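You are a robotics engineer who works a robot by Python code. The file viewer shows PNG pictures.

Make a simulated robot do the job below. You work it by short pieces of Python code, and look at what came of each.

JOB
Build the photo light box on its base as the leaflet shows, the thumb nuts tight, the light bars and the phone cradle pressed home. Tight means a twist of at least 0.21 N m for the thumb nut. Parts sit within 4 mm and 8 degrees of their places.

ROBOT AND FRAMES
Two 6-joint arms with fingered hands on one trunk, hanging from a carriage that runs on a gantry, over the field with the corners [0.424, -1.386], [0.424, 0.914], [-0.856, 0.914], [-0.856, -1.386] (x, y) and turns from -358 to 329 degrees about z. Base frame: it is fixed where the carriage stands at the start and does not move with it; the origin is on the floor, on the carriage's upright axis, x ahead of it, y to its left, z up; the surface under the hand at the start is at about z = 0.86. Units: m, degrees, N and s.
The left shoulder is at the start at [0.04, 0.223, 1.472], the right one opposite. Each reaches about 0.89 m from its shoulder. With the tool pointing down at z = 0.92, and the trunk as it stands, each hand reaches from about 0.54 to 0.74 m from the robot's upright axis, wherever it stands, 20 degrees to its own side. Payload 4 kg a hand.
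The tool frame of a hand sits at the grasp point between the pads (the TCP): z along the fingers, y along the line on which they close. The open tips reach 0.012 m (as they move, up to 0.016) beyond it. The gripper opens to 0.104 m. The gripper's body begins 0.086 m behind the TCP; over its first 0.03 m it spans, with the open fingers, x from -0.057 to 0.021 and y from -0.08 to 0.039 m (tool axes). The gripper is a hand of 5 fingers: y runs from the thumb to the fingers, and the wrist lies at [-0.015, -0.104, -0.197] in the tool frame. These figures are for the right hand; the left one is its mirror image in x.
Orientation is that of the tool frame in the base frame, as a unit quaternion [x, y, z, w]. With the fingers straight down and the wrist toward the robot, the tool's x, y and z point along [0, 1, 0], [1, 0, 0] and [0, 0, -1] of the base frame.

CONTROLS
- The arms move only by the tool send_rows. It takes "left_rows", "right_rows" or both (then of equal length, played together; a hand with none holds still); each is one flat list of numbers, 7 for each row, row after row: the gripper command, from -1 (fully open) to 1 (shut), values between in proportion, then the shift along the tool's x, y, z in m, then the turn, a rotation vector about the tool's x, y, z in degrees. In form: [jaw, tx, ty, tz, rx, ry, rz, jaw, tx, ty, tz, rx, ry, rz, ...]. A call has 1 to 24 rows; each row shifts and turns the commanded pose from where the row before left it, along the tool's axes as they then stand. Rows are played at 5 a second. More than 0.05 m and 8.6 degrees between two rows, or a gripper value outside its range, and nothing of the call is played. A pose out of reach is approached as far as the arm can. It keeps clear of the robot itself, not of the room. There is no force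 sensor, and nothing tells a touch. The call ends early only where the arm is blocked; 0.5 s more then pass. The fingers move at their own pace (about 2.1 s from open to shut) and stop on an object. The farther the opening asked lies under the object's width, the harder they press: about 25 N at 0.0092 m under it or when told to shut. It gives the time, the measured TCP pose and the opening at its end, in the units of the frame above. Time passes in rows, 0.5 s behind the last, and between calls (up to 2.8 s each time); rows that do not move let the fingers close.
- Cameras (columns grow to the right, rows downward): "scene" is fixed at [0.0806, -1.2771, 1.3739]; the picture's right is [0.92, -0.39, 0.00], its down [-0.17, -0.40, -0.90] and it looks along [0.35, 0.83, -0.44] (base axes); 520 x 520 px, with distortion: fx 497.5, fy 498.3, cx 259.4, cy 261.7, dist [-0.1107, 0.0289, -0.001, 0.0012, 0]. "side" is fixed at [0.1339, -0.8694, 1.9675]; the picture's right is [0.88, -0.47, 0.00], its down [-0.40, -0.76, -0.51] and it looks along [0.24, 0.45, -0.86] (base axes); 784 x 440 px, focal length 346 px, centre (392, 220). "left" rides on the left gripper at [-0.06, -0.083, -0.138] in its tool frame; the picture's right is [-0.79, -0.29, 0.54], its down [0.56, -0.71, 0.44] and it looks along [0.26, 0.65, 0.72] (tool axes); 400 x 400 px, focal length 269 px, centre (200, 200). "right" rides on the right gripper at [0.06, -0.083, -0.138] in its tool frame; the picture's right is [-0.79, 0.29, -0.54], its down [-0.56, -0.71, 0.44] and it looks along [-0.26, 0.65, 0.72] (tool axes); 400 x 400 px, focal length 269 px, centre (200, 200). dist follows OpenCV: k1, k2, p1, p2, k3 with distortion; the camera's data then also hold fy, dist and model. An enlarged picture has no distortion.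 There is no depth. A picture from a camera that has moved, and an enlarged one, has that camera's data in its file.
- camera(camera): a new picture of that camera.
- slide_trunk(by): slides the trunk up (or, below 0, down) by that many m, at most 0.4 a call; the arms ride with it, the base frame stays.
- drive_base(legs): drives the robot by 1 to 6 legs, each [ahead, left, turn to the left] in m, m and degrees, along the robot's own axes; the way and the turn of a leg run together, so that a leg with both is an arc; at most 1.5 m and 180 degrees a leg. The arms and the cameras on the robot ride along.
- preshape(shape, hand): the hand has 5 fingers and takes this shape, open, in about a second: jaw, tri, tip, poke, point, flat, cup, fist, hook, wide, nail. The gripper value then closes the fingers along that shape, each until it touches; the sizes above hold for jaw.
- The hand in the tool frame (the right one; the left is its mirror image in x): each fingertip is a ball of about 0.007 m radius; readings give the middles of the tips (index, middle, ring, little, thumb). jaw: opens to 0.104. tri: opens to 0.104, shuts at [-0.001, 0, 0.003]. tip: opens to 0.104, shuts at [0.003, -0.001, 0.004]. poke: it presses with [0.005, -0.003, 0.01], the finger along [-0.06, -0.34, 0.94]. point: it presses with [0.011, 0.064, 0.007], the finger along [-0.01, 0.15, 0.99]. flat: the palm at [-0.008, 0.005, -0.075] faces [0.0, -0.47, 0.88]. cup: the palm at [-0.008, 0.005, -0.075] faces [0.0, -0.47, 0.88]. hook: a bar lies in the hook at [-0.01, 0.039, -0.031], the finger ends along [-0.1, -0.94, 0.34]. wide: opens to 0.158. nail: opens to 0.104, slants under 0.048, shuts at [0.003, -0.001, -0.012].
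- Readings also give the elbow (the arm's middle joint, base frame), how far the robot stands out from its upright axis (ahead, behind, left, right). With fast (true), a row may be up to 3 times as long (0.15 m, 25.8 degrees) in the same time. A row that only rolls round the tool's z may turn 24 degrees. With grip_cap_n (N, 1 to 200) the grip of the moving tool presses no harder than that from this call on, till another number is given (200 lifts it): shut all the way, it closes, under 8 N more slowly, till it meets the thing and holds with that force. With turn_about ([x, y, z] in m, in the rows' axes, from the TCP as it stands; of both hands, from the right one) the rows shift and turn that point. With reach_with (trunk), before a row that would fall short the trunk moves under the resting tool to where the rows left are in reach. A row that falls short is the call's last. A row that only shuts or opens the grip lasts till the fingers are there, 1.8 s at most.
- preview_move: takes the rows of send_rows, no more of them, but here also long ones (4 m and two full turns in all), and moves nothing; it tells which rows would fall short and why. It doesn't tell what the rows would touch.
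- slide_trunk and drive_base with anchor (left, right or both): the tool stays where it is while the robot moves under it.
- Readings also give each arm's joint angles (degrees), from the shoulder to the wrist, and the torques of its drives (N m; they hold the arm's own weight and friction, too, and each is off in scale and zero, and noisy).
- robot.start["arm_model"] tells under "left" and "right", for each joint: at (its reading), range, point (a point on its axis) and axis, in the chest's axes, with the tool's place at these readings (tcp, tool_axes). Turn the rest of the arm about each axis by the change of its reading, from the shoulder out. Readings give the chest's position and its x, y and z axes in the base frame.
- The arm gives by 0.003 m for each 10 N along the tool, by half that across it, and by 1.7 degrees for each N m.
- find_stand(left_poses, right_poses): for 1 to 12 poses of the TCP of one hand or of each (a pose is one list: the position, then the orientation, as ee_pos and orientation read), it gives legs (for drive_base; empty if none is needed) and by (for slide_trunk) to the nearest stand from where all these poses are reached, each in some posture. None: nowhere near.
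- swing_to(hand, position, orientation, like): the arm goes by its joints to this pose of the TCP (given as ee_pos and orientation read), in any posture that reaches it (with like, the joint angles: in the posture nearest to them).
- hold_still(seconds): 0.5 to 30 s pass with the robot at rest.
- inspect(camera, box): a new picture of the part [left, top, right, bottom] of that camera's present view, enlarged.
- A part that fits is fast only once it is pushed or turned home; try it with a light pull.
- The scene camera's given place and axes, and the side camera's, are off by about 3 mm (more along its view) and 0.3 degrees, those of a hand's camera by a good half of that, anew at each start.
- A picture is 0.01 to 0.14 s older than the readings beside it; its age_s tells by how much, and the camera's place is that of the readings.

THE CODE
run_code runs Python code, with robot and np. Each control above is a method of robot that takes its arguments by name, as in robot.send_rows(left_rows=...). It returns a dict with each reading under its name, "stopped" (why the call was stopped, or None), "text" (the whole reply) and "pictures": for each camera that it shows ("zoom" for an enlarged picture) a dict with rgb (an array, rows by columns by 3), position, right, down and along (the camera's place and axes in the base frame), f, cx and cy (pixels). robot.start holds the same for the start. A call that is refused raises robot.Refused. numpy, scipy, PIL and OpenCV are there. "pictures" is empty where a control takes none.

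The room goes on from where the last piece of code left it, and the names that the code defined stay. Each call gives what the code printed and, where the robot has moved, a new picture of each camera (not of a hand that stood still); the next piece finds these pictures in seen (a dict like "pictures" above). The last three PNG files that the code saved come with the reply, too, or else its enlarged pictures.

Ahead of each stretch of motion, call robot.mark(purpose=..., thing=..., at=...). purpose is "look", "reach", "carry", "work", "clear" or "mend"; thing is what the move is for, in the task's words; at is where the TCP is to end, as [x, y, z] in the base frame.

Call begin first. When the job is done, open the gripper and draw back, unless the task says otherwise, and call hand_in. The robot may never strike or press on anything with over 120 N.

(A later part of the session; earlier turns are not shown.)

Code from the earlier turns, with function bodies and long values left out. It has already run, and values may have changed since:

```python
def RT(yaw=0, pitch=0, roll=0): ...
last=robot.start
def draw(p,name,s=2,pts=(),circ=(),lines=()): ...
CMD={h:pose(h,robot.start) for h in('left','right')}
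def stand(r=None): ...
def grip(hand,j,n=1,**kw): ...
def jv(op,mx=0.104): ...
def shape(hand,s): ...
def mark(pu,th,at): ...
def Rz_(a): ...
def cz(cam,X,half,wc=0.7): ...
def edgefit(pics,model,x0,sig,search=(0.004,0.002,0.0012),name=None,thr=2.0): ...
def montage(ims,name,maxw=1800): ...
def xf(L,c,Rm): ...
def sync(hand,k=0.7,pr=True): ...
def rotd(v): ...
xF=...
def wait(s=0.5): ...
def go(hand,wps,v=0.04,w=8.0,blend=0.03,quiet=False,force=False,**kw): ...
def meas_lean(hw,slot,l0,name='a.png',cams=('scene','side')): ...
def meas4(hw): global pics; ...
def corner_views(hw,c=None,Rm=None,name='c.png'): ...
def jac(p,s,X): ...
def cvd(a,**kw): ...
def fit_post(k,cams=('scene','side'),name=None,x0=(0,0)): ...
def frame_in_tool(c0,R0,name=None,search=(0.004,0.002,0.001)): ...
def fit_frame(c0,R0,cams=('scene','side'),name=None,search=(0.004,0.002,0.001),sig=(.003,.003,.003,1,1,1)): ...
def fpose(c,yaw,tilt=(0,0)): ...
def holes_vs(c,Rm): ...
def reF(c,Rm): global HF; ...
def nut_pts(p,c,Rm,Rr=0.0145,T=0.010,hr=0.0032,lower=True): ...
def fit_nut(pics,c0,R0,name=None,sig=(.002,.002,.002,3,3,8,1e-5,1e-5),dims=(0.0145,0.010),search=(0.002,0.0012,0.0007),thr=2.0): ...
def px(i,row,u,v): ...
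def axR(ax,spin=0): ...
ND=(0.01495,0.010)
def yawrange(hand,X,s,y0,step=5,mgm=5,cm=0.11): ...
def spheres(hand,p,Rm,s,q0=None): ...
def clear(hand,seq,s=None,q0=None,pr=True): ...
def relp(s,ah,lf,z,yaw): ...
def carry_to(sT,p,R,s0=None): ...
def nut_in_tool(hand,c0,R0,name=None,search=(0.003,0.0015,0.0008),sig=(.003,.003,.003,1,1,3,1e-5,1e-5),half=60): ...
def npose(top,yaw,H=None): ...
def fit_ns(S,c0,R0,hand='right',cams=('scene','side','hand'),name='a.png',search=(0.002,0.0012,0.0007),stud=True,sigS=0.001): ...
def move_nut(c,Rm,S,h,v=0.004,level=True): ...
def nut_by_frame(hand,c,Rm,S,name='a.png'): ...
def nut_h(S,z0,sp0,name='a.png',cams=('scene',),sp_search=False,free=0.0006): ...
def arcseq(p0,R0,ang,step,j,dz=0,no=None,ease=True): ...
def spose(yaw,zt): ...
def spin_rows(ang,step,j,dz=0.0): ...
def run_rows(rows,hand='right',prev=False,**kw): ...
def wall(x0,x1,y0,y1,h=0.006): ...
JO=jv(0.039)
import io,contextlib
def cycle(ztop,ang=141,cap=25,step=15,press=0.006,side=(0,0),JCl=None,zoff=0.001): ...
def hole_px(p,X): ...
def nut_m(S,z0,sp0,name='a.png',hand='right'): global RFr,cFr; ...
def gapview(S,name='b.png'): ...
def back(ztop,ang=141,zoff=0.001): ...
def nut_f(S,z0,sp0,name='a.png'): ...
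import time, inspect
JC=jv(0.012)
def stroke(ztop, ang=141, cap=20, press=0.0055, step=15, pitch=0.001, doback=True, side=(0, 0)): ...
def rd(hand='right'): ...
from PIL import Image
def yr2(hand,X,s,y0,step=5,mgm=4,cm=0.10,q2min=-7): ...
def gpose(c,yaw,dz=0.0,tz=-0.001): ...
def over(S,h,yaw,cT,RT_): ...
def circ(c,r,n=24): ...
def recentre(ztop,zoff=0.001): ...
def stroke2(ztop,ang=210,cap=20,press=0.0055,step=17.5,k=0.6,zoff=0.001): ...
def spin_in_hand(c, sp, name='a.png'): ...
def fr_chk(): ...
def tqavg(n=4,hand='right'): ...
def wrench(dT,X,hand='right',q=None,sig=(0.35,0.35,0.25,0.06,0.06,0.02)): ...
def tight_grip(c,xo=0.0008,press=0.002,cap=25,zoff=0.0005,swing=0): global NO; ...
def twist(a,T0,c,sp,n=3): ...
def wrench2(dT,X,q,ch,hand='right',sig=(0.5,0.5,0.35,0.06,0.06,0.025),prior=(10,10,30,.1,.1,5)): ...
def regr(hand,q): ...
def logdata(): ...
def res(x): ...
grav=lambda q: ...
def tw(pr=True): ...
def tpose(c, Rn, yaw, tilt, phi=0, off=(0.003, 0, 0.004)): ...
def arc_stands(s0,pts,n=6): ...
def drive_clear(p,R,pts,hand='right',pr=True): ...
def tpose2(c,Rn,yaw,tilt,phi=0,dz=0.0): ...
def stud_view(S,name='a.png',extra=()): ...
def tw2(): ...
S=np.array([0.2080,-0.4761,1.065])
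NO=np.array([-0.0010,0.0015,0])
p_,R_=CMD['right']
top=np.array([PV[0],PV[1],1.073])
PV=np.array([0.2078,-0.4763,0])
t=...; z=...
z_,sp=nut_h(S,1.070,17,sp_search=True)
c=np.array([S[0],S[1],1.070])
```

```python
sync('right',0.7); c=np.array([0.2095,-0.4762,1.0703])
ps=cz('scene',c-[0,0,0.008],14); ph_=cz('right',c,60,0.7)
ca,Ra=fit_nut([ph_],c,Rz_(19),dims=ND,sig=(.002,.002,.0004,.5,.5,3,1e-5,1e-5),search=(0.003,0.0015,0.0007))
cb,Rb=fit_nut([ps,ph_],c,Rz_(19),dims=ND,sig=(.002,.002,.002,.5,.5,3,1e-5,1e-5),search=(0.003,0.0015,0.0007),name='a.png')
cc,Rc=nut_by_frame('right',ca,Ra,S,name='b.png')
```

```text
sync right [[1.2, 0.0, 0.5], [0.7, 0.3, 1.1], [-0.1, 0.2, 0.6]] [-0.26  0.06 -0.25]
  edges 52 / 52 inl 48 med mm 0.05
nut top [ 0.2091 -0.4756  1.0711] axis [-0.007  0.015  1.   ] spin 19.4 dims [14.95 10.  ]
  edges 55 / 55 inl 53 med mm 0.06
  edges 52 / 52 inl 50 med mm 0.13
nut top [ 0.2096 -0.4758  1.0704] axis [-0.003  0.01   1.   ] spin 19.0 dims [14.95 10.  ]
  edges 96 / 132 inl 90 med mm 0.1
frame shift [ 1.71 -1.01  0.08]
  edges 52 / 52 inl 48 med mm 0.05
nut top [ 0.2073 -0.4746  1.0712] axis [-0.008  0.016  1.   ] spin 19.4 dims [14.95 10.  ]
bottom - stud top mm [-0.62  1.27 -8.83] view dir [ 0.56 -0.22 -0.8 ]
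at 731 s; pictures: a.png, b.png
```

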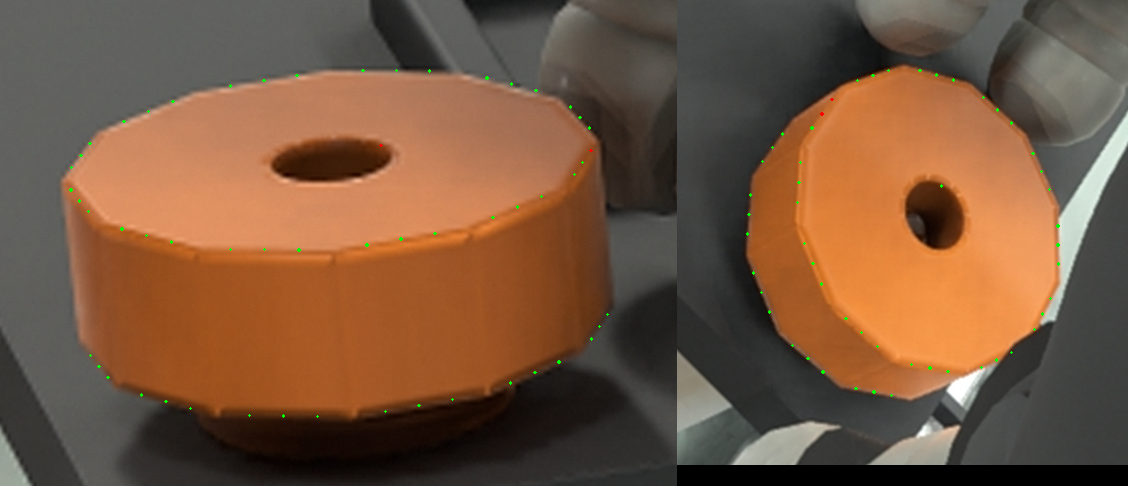

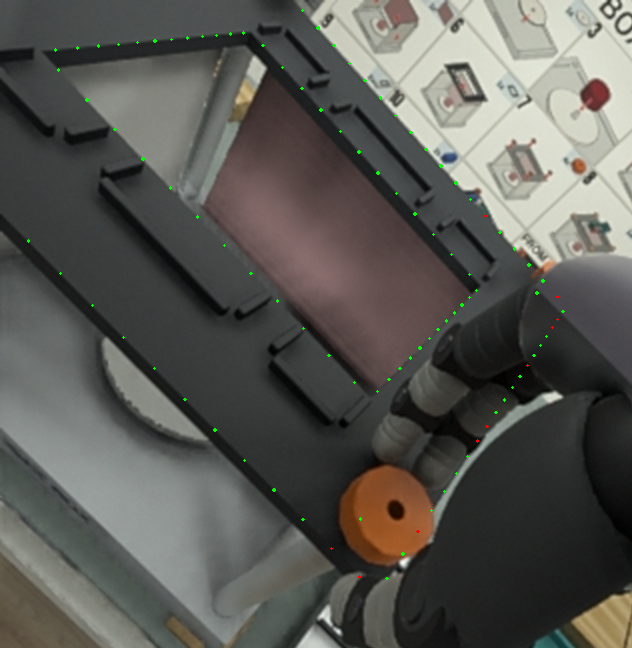

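```python
c=np.array([0.2096,-0.4758,1.070]); PV=np.array([0.2095,-0.4759,0]); NO=np.array([-0.0003,0.0015,0])
p,R=CMD['right']; run_rows([[JO,*recentre(1.0702,0.0),0,0,0]]+spin_rows(57,22,JO))
stroke2(1.0701,ang=36,step=12,zoff=0.0,cap=22,k=0.5); t,fx=tw2(); sp=spin_in_hand(c,19)
for i in range(7):
    if t>0.29 or fx>4 or last['right_opening']<0.018: break
    a=25 if t<0.15 else 15
    if np.degrees(np.arctan2(CMD['right'][1][1,1],CMD['right'][1][0,1]))-a<-112: break
    run_rows(spin_rows(-a,a/2,JC)); t,fx=tw2(); sp=spin_in_hand(c,sp); print('   fx',round(fx,1))
fr_chk()
montage([draw(cz('right',c,60),None,1.5),draw(cz('scene',c-[0,0,0.005],16),None,1.15)],'a.png')
```

```text
[-0.2 -0.2  0.6] yaw 36.0 open 0.0214 tq [12.13, 8.06, 0.29, 4.69, -1.44, 1.1, -0.09] err [-0.2  0.3  3.9] rot [0.51 0.25 0.5 ]
yaw 36 open 0.0214 F [ 5.  -3.5 -8.1] twist 0.22 err [-0.2  0.3  3.9]
   spin scene 23.3 (42) hand 24.8 (47) | minus yaw: 17.3 18.8
   frame [ 0.3031 -0.3613  1.0549] tilt [-0.  0.] yaw 90.13
at 735 s; pictures: scene, right, side, a.png
```

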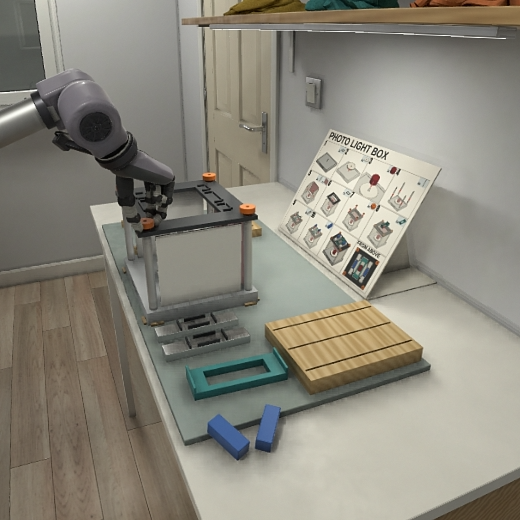

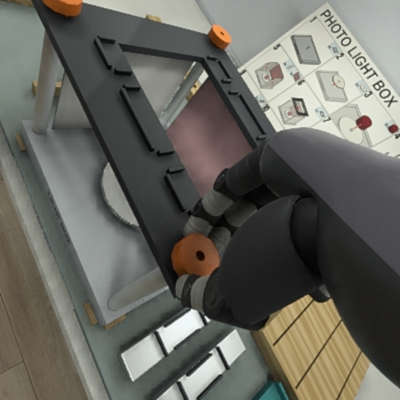

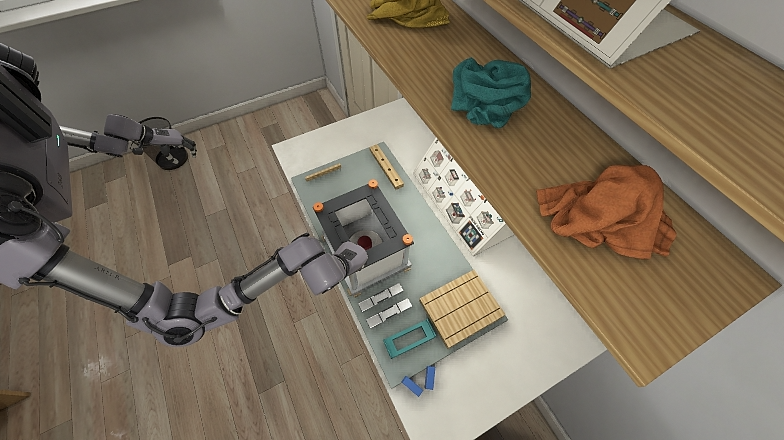

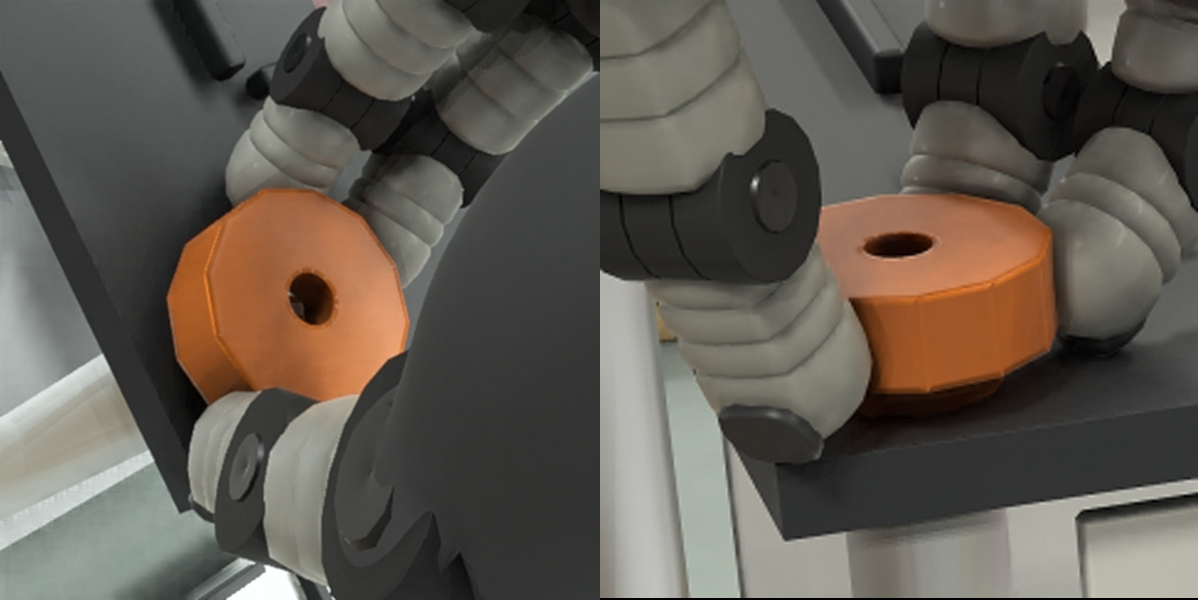

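```python
for i in range(4):
    run_rows(spin_rows(-14,7,JC)); t,fx=tw2(); sp=spin_in_hand(c,sp); print('   fx',round(fx,1),'thumb',last['right_fingertips'][4])
    if t>0.31 or last['right_opening']<0.0195 or last['right_fingertips'][4][0]>0.007: break
fr_chk()
montage([draw(cz('right',c,60),None,1.5),draw(cz('scene',c-[0,0,0.005],16),None,1.15)],'a.png')
```

```text
yaw 22 open 0.0208 F [ 4.6 -2.3 -7.8] twist 0.27 err [0.4 0.2 3.9]
   spin scene 9.4 (45) hand 9.0 (43) | minus yaw: 17.4 17.0
   fx 3.8 thumb [-0.0012, -0.0179, 0.0032]
yaw 8 open 0.0208 F [ 3.6 -1.7 -6.9] twist 0.25 err [-1.1  0.4  3.2]
   spin scene 25.4 (46) hand 27.2 (45) | minus yaw: 17.4 19.2
   fx 2.2 thumb [-0.0018, -0.0185, 0.003]
yaw -6 open 0.0208 F [ 4.5 -2.1 -7.2] twist 0.36 err [-0.9  0.2  3. ]
   spin scene 16.1 (49) hand 13.2 (45) | minus yaw: 22.1 19.2
   fx 1.6 thumb [-0.0017, -0.0184, 0.0038]
   frame [ 0.3029 -0.3613  1.0548] tilt [-0.03  0.02] yaw 90.07
at 738 s; pictures: scene, right, side, a.png
```

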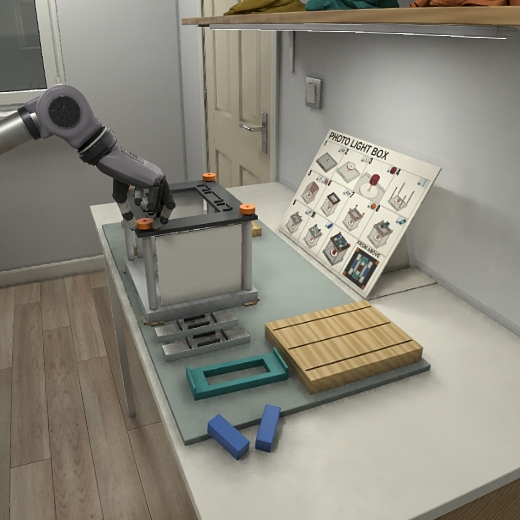

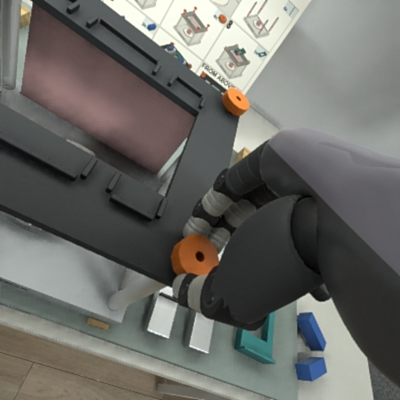

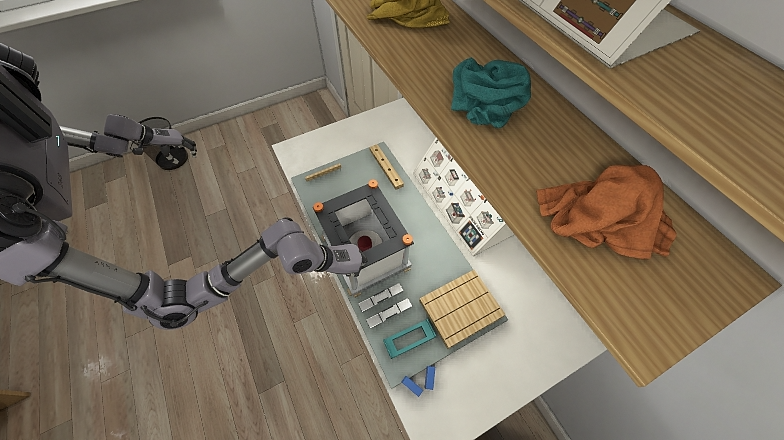

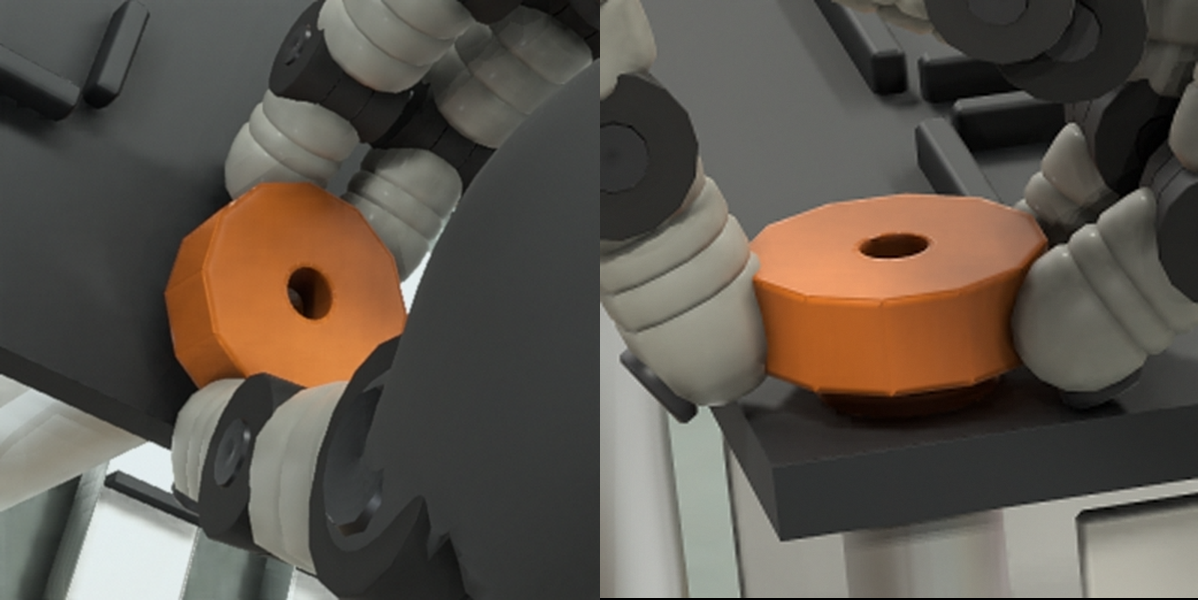

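```python
run_rows(spin_rows(-9,5,JC)); t,fx=tw2(); sp=spin_in_hand(c,sp); print('   fx',round(fx,1),'thumb',last['right_fingertips'][4])
mark('clear','thumb nut',CMD['right'][0]+[0,0,0.04])
run_rows([[JO,0,0,-0.004,0,0,0],[JO,0,0,0,0,0,0]],grip_cap_n=200); sync('right',0.8); cFr,RFr=fr_chk()
r=robot.inspect(camera='scene',box=[145,300,325,480]); Image.fromarray(r['pictures']['zoom']['rgb']).resize((1040,1040),Image.LANCZOS).save('a.png')
r=robot.inspect(camera='side',box=[330,275,470,405]); Image.fromarray(r['pictures']['zoom']['rgb']).resize((1568,880),Image.LANCZOS).save('b.png')
print(xF)
```

```text
yaw -15 open 0.0205 F [ 4.6 -2.  -6.9] twist 0.41 err [ 0.7 -0.5  2.5]
   spin scene 5.9 (51) hand 7.1 (43) | minus yaw: 20.9 22.1
   fx 0.7 thumb [-0.0017, -0.0184, 0.0038]
sync right [[1.1, -0.2, -0.0], [1.2, -0.6, 0.1], [1.7, 0.2, -0.0]] [0.08 0.18 0.12]
   frame [ 0.3028 -0.3613  1.0549] tilt [-0.    0.02] yaw 90.08
[ 0.309  -0.0161  0.8794  0.0274  0.061   7.5306  0.1299  0.1097  0.1149  0.0948  0.0849  0.0549  0.004 ]
at 740 s; pictures: scene, right, side, a.png, b.png
```

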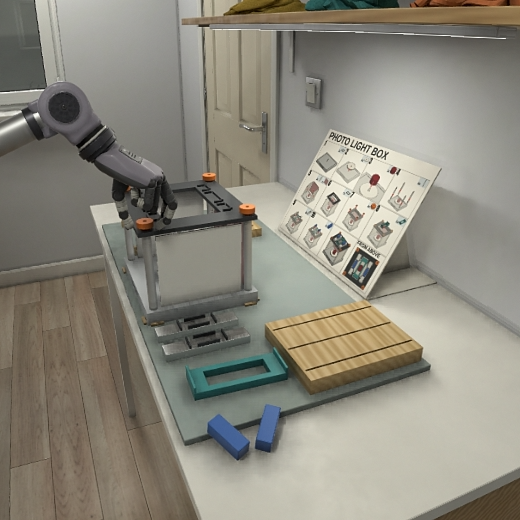

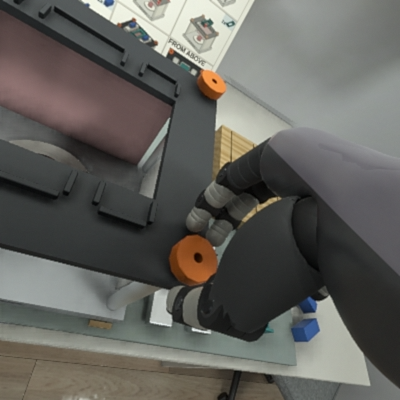

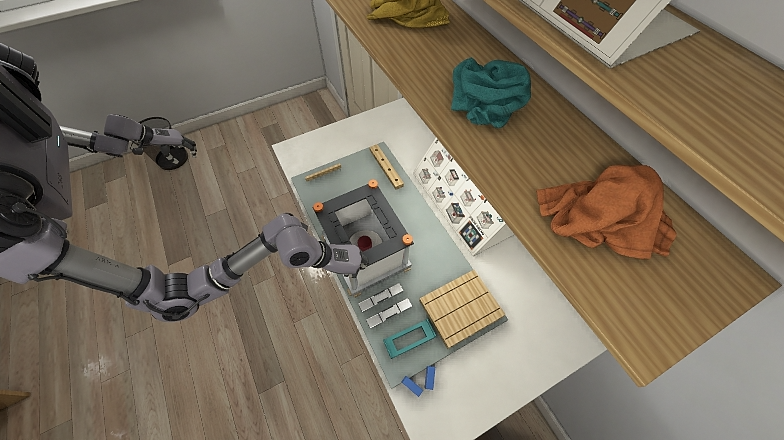

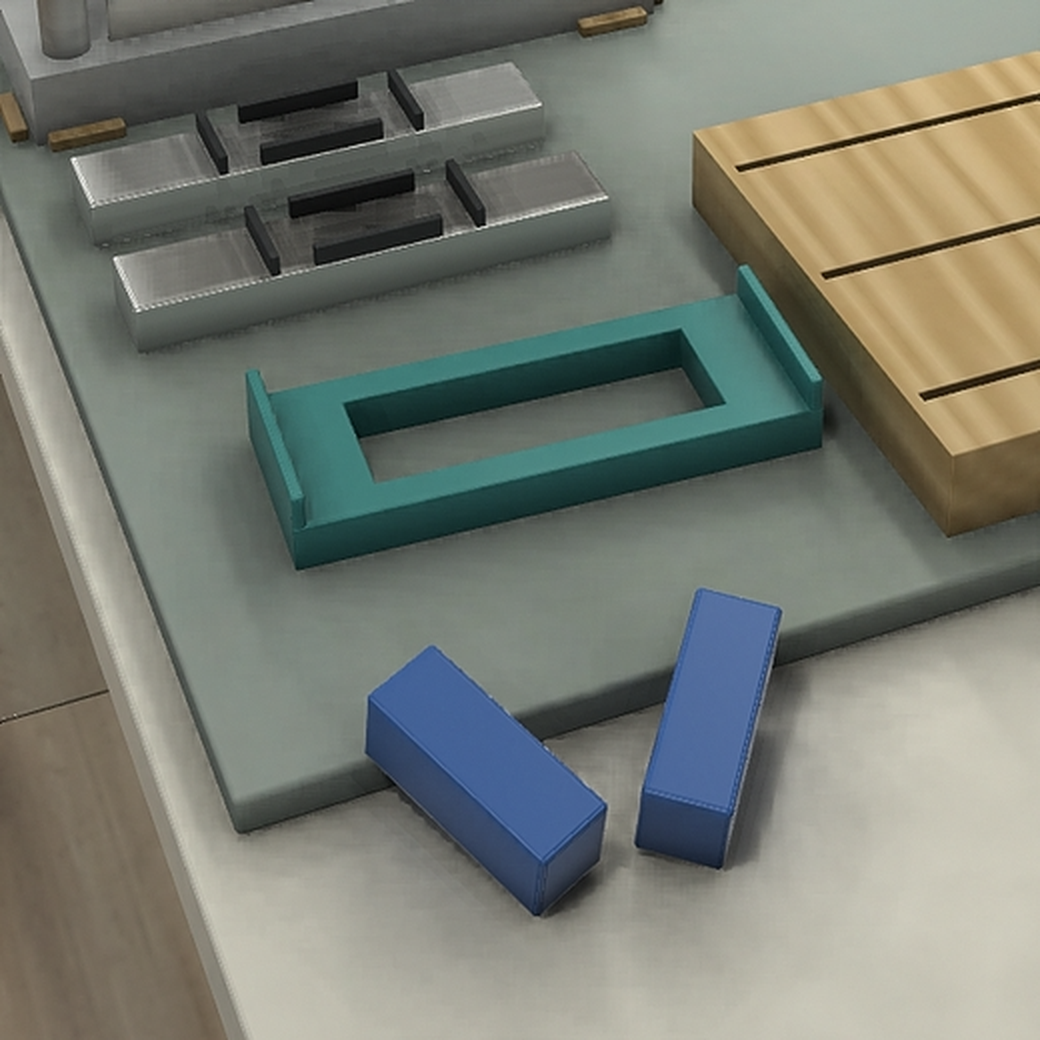

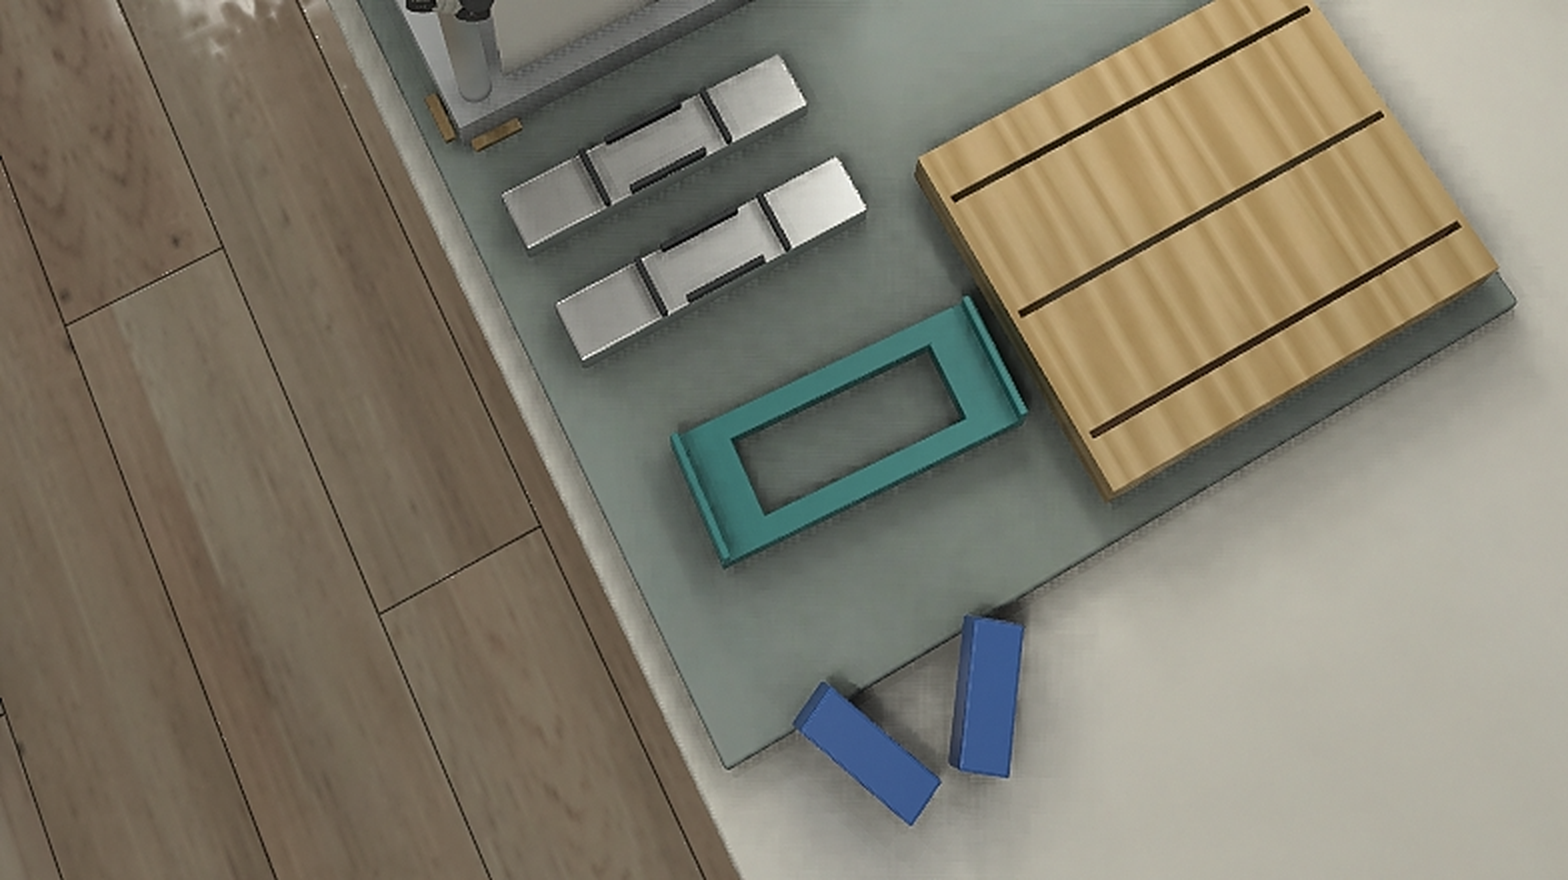

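```python
def circP(c,r,n=24): a=np.linspace(0,2*np.pi,n,endpoint=False); return np.array(c)+np.c_[np.cos(a)*r,np.sin(a)*r,0*a]
def circ(c,r,n=12):
    a=np.linspace(0,2*np.pi,n,endpoint=False); return np.array(c)+np.c_[np.cos(a)*r,np.sin(a)*r,0*a],np.c_[-np.sin(a),np.cos(a),0*a]
def occl(P,o,boxes,eps=2e-4):
    # points P (part frame) hidden from o by any of the boxes (lo,hi)
    d=o-P; hid=np.zeros(len(P),bool)
    for lo,hi in boxes:
        with np.errstate(divide='ignore',invalid='ignore'):
            t0=(np.array(lo)+eps-P)/d; t1=(np.array(hi)-eps-P)/d
        a=np.nanmax(np.minimum(t0,t1),1); b=np.nanmin(np.maximum(t0,t1),1); hid|=(b>np.maximum(a,0))&(a<1)
    return hid
def bedges(lo,hi,top=True,bot=False,vert=True):
    (x0,y0,z0),(x1,y1,z1)=lo,hi; E=[]
    for z in([z1] if top else [])+([z0] if bot else []): E+=[((x0,y0,z),(x1,y0,z)),((x0,y1,z),(x1,y1,z)),((x0,y0,z),(x0,y1,z)),((x1,y0,z),(x1,y1,z))]
    if vert: E+=[((x,y,z0),(x,y,z1)) for x in(x0,x1) for y in(y0,y1)]
    return E
def fit_part(pics,c0,R0,geom,d0,sig=(.003,.003,.003,1,1,1),ds=1e-5,search=(0.002,0.0012,0.0007),name=None,step=0.005,extra=None,thr=2.0,pr=True):
    c0=np.array(c0,float); d0=np.array(d0,float); E0,B0=geom(d0); E0=np.array(E0,float)
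    n=np.maximum((np.linalg.norm(E0[:,1]-E0[:,0],axis=1)/step).round().astype(int),0); n[(n==0)&(np.linalg.norm(E0[:,1]-E0[:,0],axis=1)>0.0028)]=1
    ei=np.repeat(np.arange(len(E0)),n); u=np.concatenate([(np.arange(k)+.5)/k for k in n if k])[:,None]
    def pts(d):
        E=np.array(geom(d)[0],float); T=(E[:,1]-E[:,0])[ei]; return E[ei,0]+T*u,T/np.linalg.norm(T,axis=1)[:,None]
    P0,_=pts(d0); vis={}
    for p in pics:
        v=~occl(P0,R0.T@(p['position']-c0),B0); W=P0@R0.T+c0; v&=(W-p['position'])@p['along']>0.04
        if extra is not None: v&=extra(p,W)
        vis[id(p)]=v
    cache={}
    def model(x,p):
        k=x[6:].tobytes()
        if k not in cache:
            if len(cache)>50: cache.clear()
            cache[k]=pts(x[6:])
        P,T=cache[k]; v=vis[id(p)]; return xf((P[v],T[v]),c0+x[:3],rotd(x[3:6])@R0)
    with contextlib.redirect_stdout(io.StringIO()) as o:
        x=edgefit(pics,model,np.r_[np.zeros(6),d0],list(sig)+list(np.broadcast_to(ds,d0.shape)),search=search,name=name,thr=thr)
    c=c0+x[:3]; R=rotd(x[3:6])@R0
    if pr: print(o.getvalue().replace('\n',' |'),'\n  c',np.round(c,4),'yaw',round(np.degrees(np.arctan2(R[1,0],R[0,0])),2),'tilt',np.round(np.degrees(R[:2,2]),2),'dims',np.round(x[6:]*1e3,2) if np.max(ds)>1e-5 else '')
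    return c,R,x[6:]
def cradle_geom(d):
    L,W,H,wt,wh,a,b=d   # origin: middle of the underside
    B=[((-L,-W,0),(L,-b,H)),((-L,b,0),(L,W,H)),((-L,-W,0),(-a,W,H)),((a,-W,0),(L,W,H)),((-L,-W,0),(-L+wt,W,H+wh)),((L-wt,-W,0),(L,W,H+wh))]
    E=bedges((-L,-W,0),(L,W,H+wh),top=False,bot=True)+[((-L+wt,s*W,H),(L-wt,s*W,H)) for s in(-1,1)]+bedges((-a,-b,0),(a,b,H),top=True,bot=True,vert=False)
    E+=bedges((-L,-W,H),(-L+wt,W,H+wh),vert=False)+bedges((L-wt,-W,H),(L,W,H+wh),vert=False)
    return E,B
c0=np.array([0.290,-0.696,0.871]); pics=[cz('scene',c0+[0,0,0.01],65),cz('side',c0+[0,0,0.01],34)]
cC,RCr,dC=fit_part(pics,c0,Rz_(-3.7),cradle_geom,[0.075,0.029,0.015,0.003,0.009,0.05,0.018],sig=(.003,.003,.001,.3,.3,2),ds=0.002,search=(0.003,0.002,0.001))
cC,RCr,dC=fit_part(pics,cC,RCr,cradle_geom,dC,sig=(.003,.003,.001,.3,.3,2),ds=0.002,name='a.png')
```

```text
edges 244 / 244 inl 242 med mm 0.05 |  edges 248 / 248 inl 239 med mm 0.06 | 
  c [ 0.2905 -0.6957  0.8716] yaw -3.5 tilt [0.05 0.13] dims [74.67 28.87 13.72  3.34  9.62 50.13 18.12]
  edges 244 / 244 inl 244 med mm 0.05 |  edges 248 / 248 inl 246 med mm 0.05 | 
  c [ 0.2905 -0.6957  0.8716] yaw -3.5 tilt [0.04 0.14] dims [74.68 28.87 13.71  3.35  9.65 50.13 18.12]
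at 740 s; pictures: a.png
```

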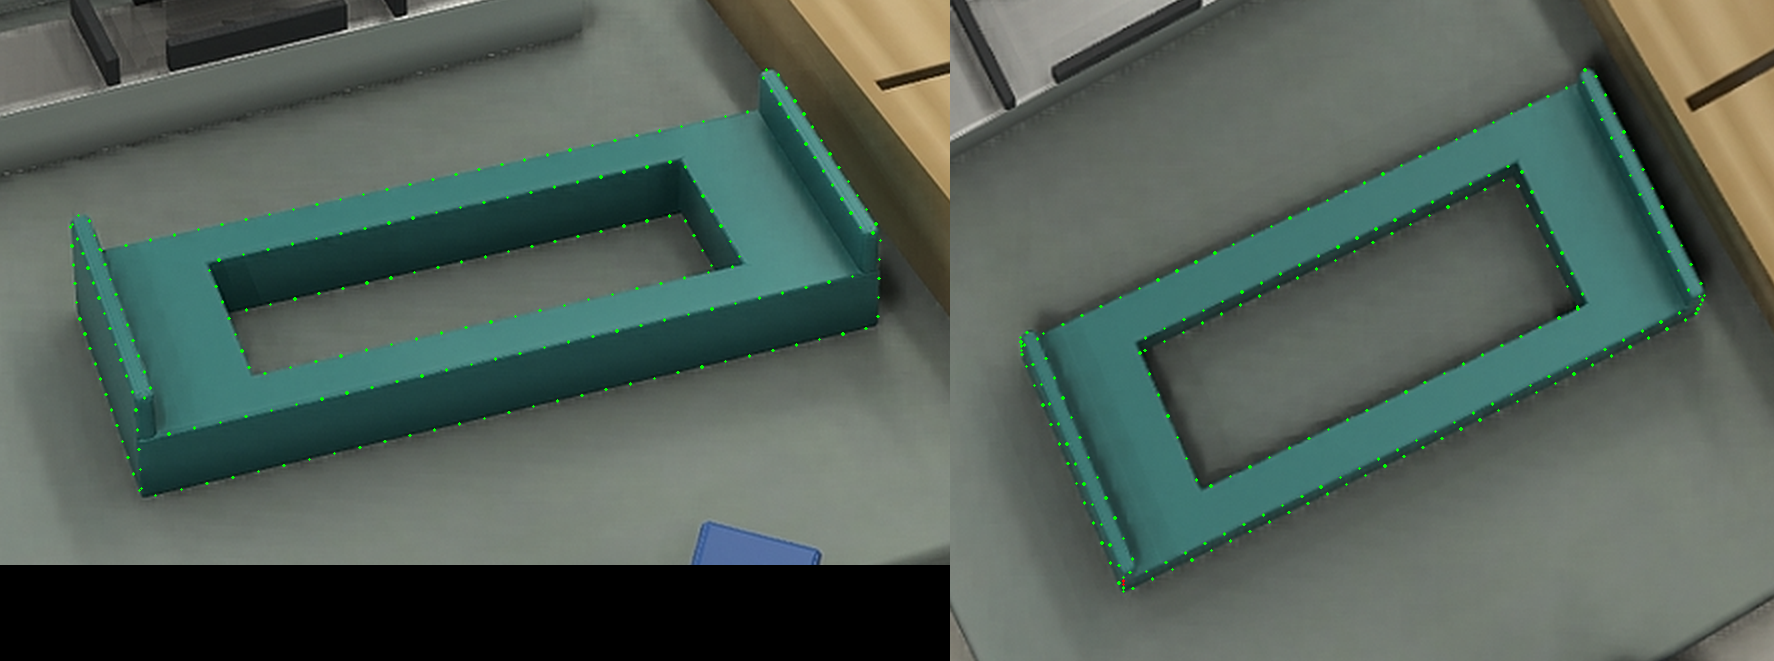

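```python
def bar_geom(d):
    L,W,H,px,py,wt,wh,ex,sy=d  # pocket inside half sizes px,py; end walls half length ex; side walls half length sy
    B=[((-L,-W,0),(L,W,H))]; E=bedges(*B[0],bot=True)
    for s in(-1,1):
        for lo,hi in[((s*(px+wt/2)-wt/2,-ex,H),(s*(px+wt/2)+wt/2,ex,H+wh)),((-sy,s*(py+wt/2)-wt/2,H),(sy,s*(py+wt/2)+wt/2,H+wh))]:
            B.append((lo,hi)); E+=bedges(lo,hi,bot=True)
    return E,B
BAR={}
for k,c0 in(('a',[0.2725,-0.542,0.8715]),('b',[0.2725,-0.600,0.8715])):
    c0=np.array(c0); pics=[cz('scene',c0+[0,0,0.01],58),cz('side',c0+[0,0,0.01],34)]
    r=fit_part(pics,c0,Rz_(0),bar_geom,[0.075,0.0145,0.015,0.0295,0.011,0.003,0.006,0.012,0.018],sig=(.003,.003,.001,.3,.3,2),ds=0.002,search=(0.003,0.002,0.001),pr=False)
    BAR[k]=fit_part(pics,r[0],r[1],bar_geom,r[2],sig=(.003,.003,.001,.3,.3,2),ds=0.002,name='a.png' if k=='a' else 'b.png',step=0.004)
montage([draw(cz('scene',np.array([0.37,-0.36,1.057]),36),None,1.7),draw(cz('side',np.array([0.37,-0.36,1.057]),26),None,1.7)],'c.png',1900)
```

```text
edges 241 / 258 inl 184 med mm 0.15 |  edges 250 / 260 inl 218 med mm 0.11 | 
  c [ 0.2729 -0.5398  0.872 ] yaw -0.12 tilt [-0.18 -3.95] dims [74.26 14.12 15.54 30.57 10.62  3.24  4.81 13.37 20.  ]
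  edges 236 / 258 inl 173 med mm 0.2 |  edges 247 / 258 inl 216 med mm 0.09 | 
  c [ 0.2728 -0.5976  0.8705] yaw -0.09 tilt [-0.1 -4.1] dims [74.22 14.2  17.18 30.48 10.82  3.41  4.57 13.89 19.92]
at 740 s; pictures: a.png, b.png, c.png
```

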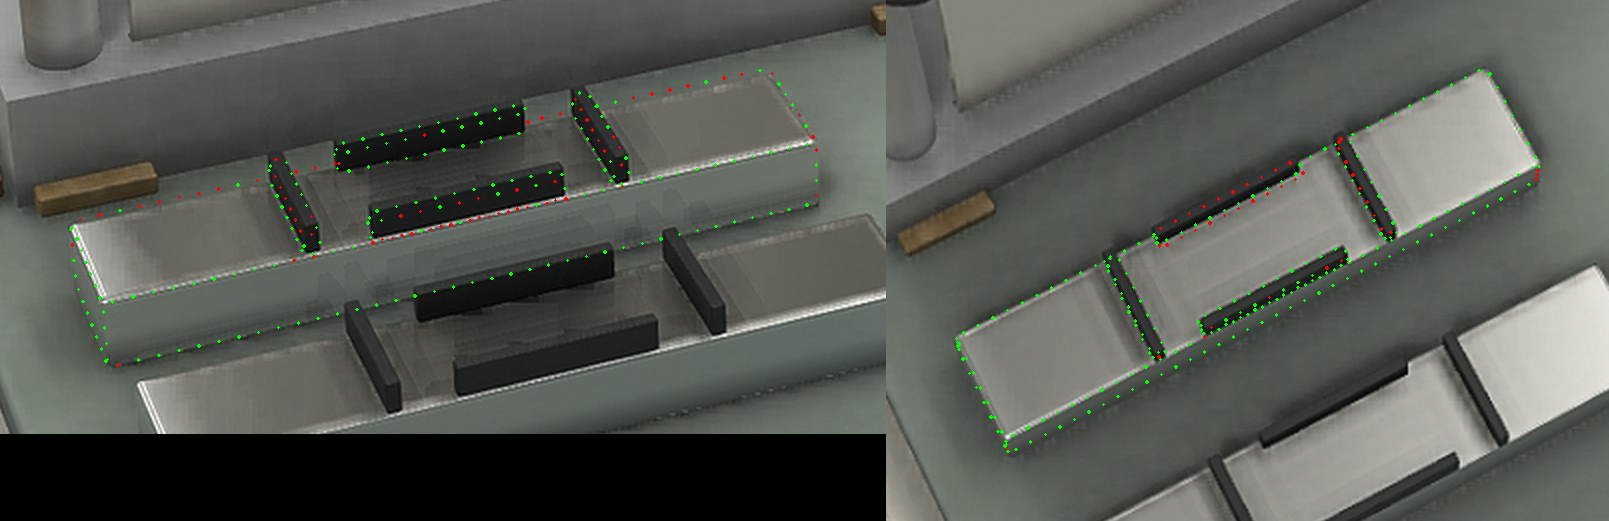

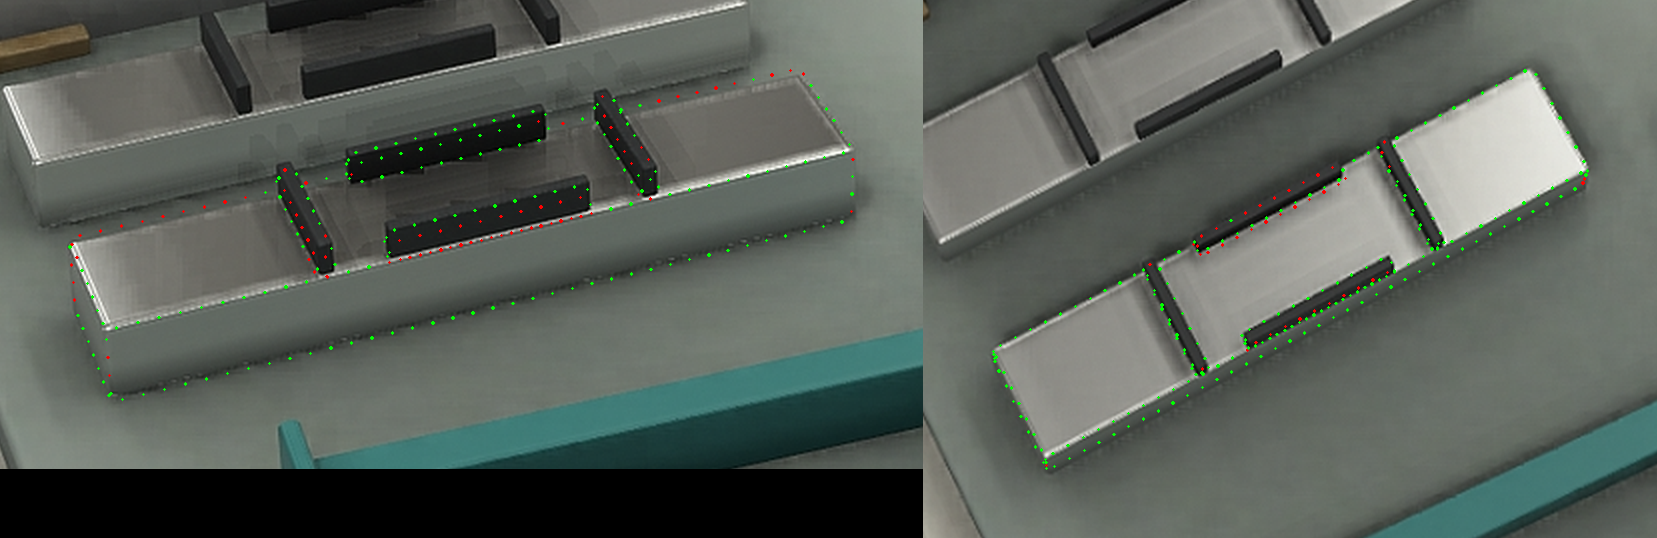

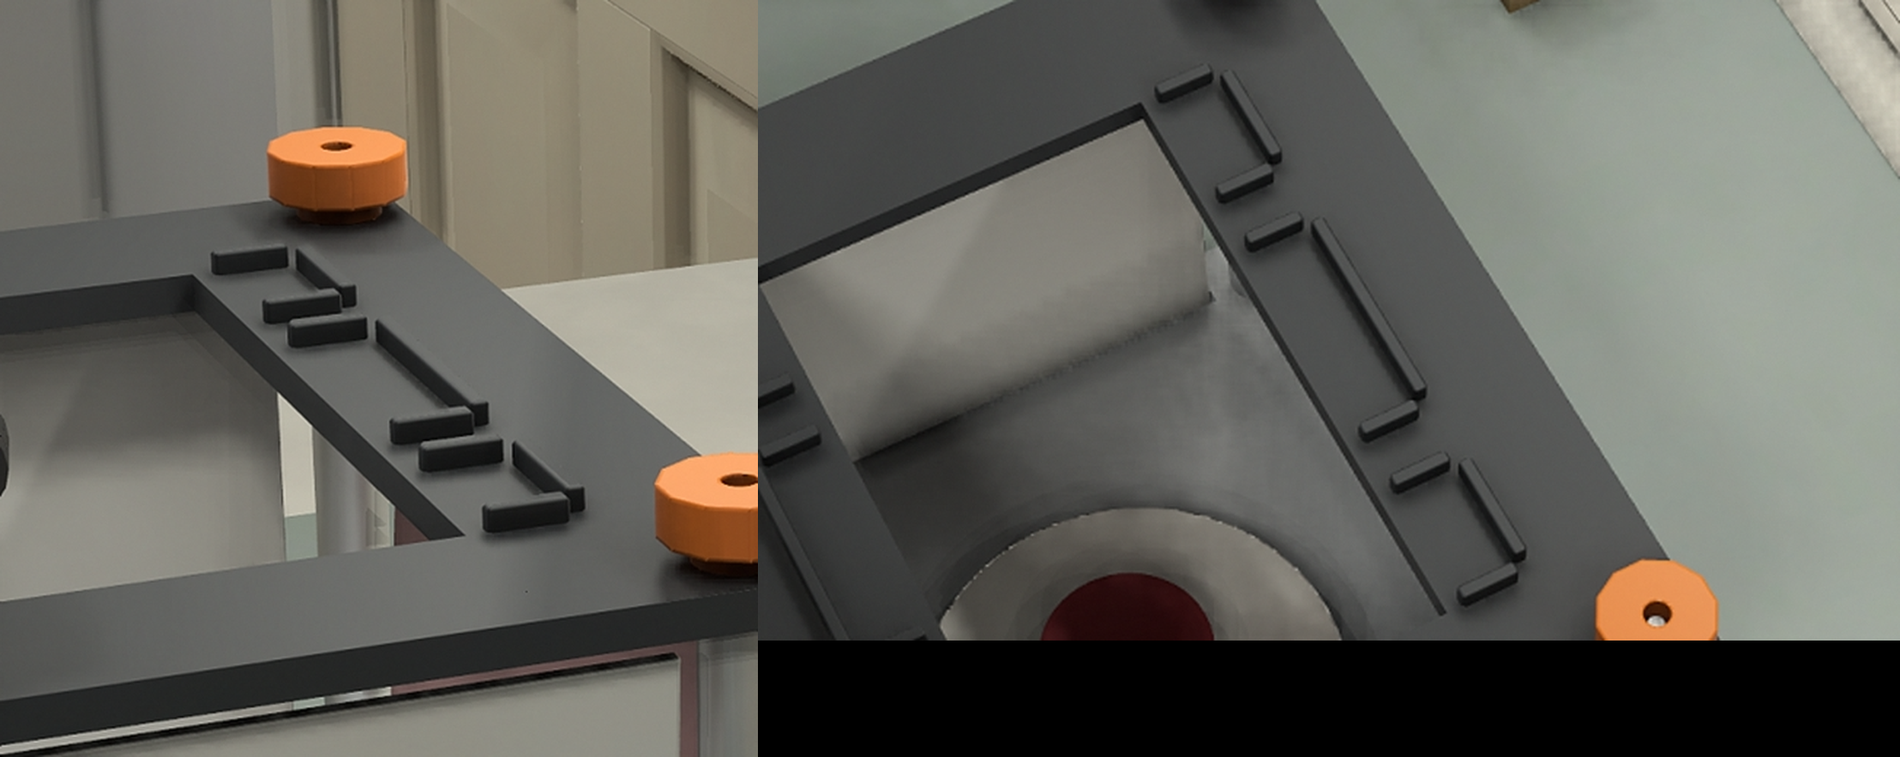

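```python
src=inspect.getsource(fit_part).replace("thr=2.0,pr=True):","thr=2.0,pr=True,mask=(1,1,1,1,1,1)):").replace("P,T=cache[k]; v=vis[id(p)]; return xf((P[v],T[v]),c0+x[:3],rotd(x[3:6])@R0)","P,T=cache[k]; v=vis[id(p)]; y=x[:6]*np.array(mask); return xf((P[v],T[v]),c0+y[:3],rotd(y[3:6])@R0)").replace("c=c0+x[:3]; R=rotd(x[3:6])@R0","x[:6]*=np.array(mask); c=c0+x[:3]; R=rotd(x[3:6])@R0").replace("k=x[6:].tobytes()","x=x.copy(); x[6:]=np.where(np.broadcast_to(ds,d0.shape)>1e-5,x[6:],d0); k=x[6:].tobytes()")
exec(src); FPSRC=src
for k,c0 in(('a',[0.2728,-0.5410,0.8715]),('b',[0.2728,-0.599,0.8715])):
    c0=np.array(c0); pics=[cz('scene',c0+[0,0,0.01],58),cz('side',c0+[0,0,0.01],34)]
    r=fit_part(pics,c0,Rz_(0),bar_geom,[0.075,0.014,0.015,0.0305,0.011,0.003,0.006,0.0135,0.02],ds=0.002,search=(0.002,0.0012,0.0008),pr=False,mask=(1,1,0,0,0,1))
    BAR[k]=fit_part(pics,r[0],r[1],bar_geom,r[2],ds=0.002,name='a.png',step=0.004,mask=(1,1,0,0,0,1))
def seat_geom(d):
    ex,cy,by,bw,wt,wh,sx0,sx1,ce,be=d; B=[];E=[]   # base-aligned, origin on the frame's top middle
    for s in(-1,1):
        for y0,hw,he in[(0,cy,ce),(by,bw,be),(-by,bw,be)]:
            xs=sorted([s*ex,s*(ex+wt)]); B.append(((xs[0],y0-he,0),(xs[1],y0+he,wh)))
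            for t in(-1,1):
                xs=sorted([s*sx0,s*sx1]); ys=sorted([y0+t*hw,y0+t*(hw+wt)]); B.append(((xs[0],ys[0],0),(xs[1],ys[1],wh)))
    for b in B: E+=bedges(*b,bot=True)
    L,W=0.1097,0.1299; E+=bedges((-L,-W,-0.008),(L,W,0),vert=False)+bedges((-0.0549,-0.0849,-0.008),(0.0549,0.0849,0),vert=False)
    B+=[((-L,-W,-0.008),(-0.0549,W,0)),((0.0549,-W,-0.008),(L,W,0))]
    return E,B
cS=cFr.copy(); RS=RFr@Rz_(-90)
def nothand(p,W):
    # drop points hidden by the right hand/arm (rough spheres)
    pr_,Rr=CMD['right']; q,e,Sp=spheres('right',pr_,Rr,stand(),np.array(last['right_joint angles'])); ok=np.ones(len(W),bool); o=p['position']
    Sp=Sp+[(pr_+Rr@np.array(t),0.012,'') for t in last['right_fingertips']]+[(pr_+Rr@(np.array(t)*[1,1.3,1]+[0,0,-0.025]),0.014,'') for t in last['right_fingertips']]
    for c_,r_,nm in Sp:
        if np.linalg.norm(c_-o)<r_+0.02: continue
        d=W-o; L=np.linalg.norm(d,axis=1); d=d/L[:,None]; t=(c_-o)@d.T; ok&=~((np.linalg.norm(c_-o-d*t[:,None],axis=1)<r_)&(t<L)&(t>0))
    return ok
pics=[cz('scene',cS+[0.068,0,0],36),cz('side',cS+[0.068,0,0],26),cz('side',cS+[-0.068,0.04,0],26)]
r=fit_part(pics,cS,RS,seat_geom,[0.0755,0.030,0.065,0.015,0.003,0.0045,0.058,0.073,0.026,0.012],ds=0.002,search=(0.003,0.0015,0.0008),extra=nothand,step=0.004,mask=(1,1,1,0,0,1))
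cS,RS,dS=fit_part(pics,r[0],r[1],seat_geom,r[2],ds=0.001,search=(0.0012,0.0008,0.0006),extra=nothand,step=0.003,name='b.png',mask=(1,1,1,0,0,1))
```

```text
edges 232 / 249 inl 207 med mm 0.16 |  edges 244 / 249 inl 212 med mm 0.12 | 
  c [ 0.2729 -0.5403  0.8715] yaw -0.13 tilt [0. 0.] dims [74.33 13.95 15.58 30.63 11.62  3.2   4.69 14.3  19.94]
  edges 237 / 258 inl 186 med mm 0.23 |  edges 257 / 259 inl 235 med mm 0.17 | 
  c [ 0.2726 -0.5991  0.8715] yaw -0.08 tilt [0. 0.] dims [74.25 14.6  16.46 30.45 11.3   3.47  4.17 14.14 19.96]
  edges 338 / 573 inl 267 med mm 0.08 |  edges 394 / 680 inl 331 med mm 0.11 |  edges 320 / 680 inl 241 med mm 0.12 | 
  c [ 0.3027 -0.3615  1.055 ] yaw 0.07 tilt [-0.    0.02] dims [77.28 30.69 64.77 16.98  1.42  3.04 58.96 74.87 28.3  13.42]
  edges 426 / 718 inl 391 med mm 0.04 |  edges 528 / 848 inl 486 med mm 0.07 |  edges 429 / 848 inl 370 med mm 0.09 | 
  c [ 0.3027 -0.3615  1.055 ] yaw 0.02 tilt [-0.    0.02] dims [76.16 30.23 65.85 16.28  2.77  4.18 58.98 74.59 28.83 14.73]
at 740 s; pictures: a.png, b.png
```

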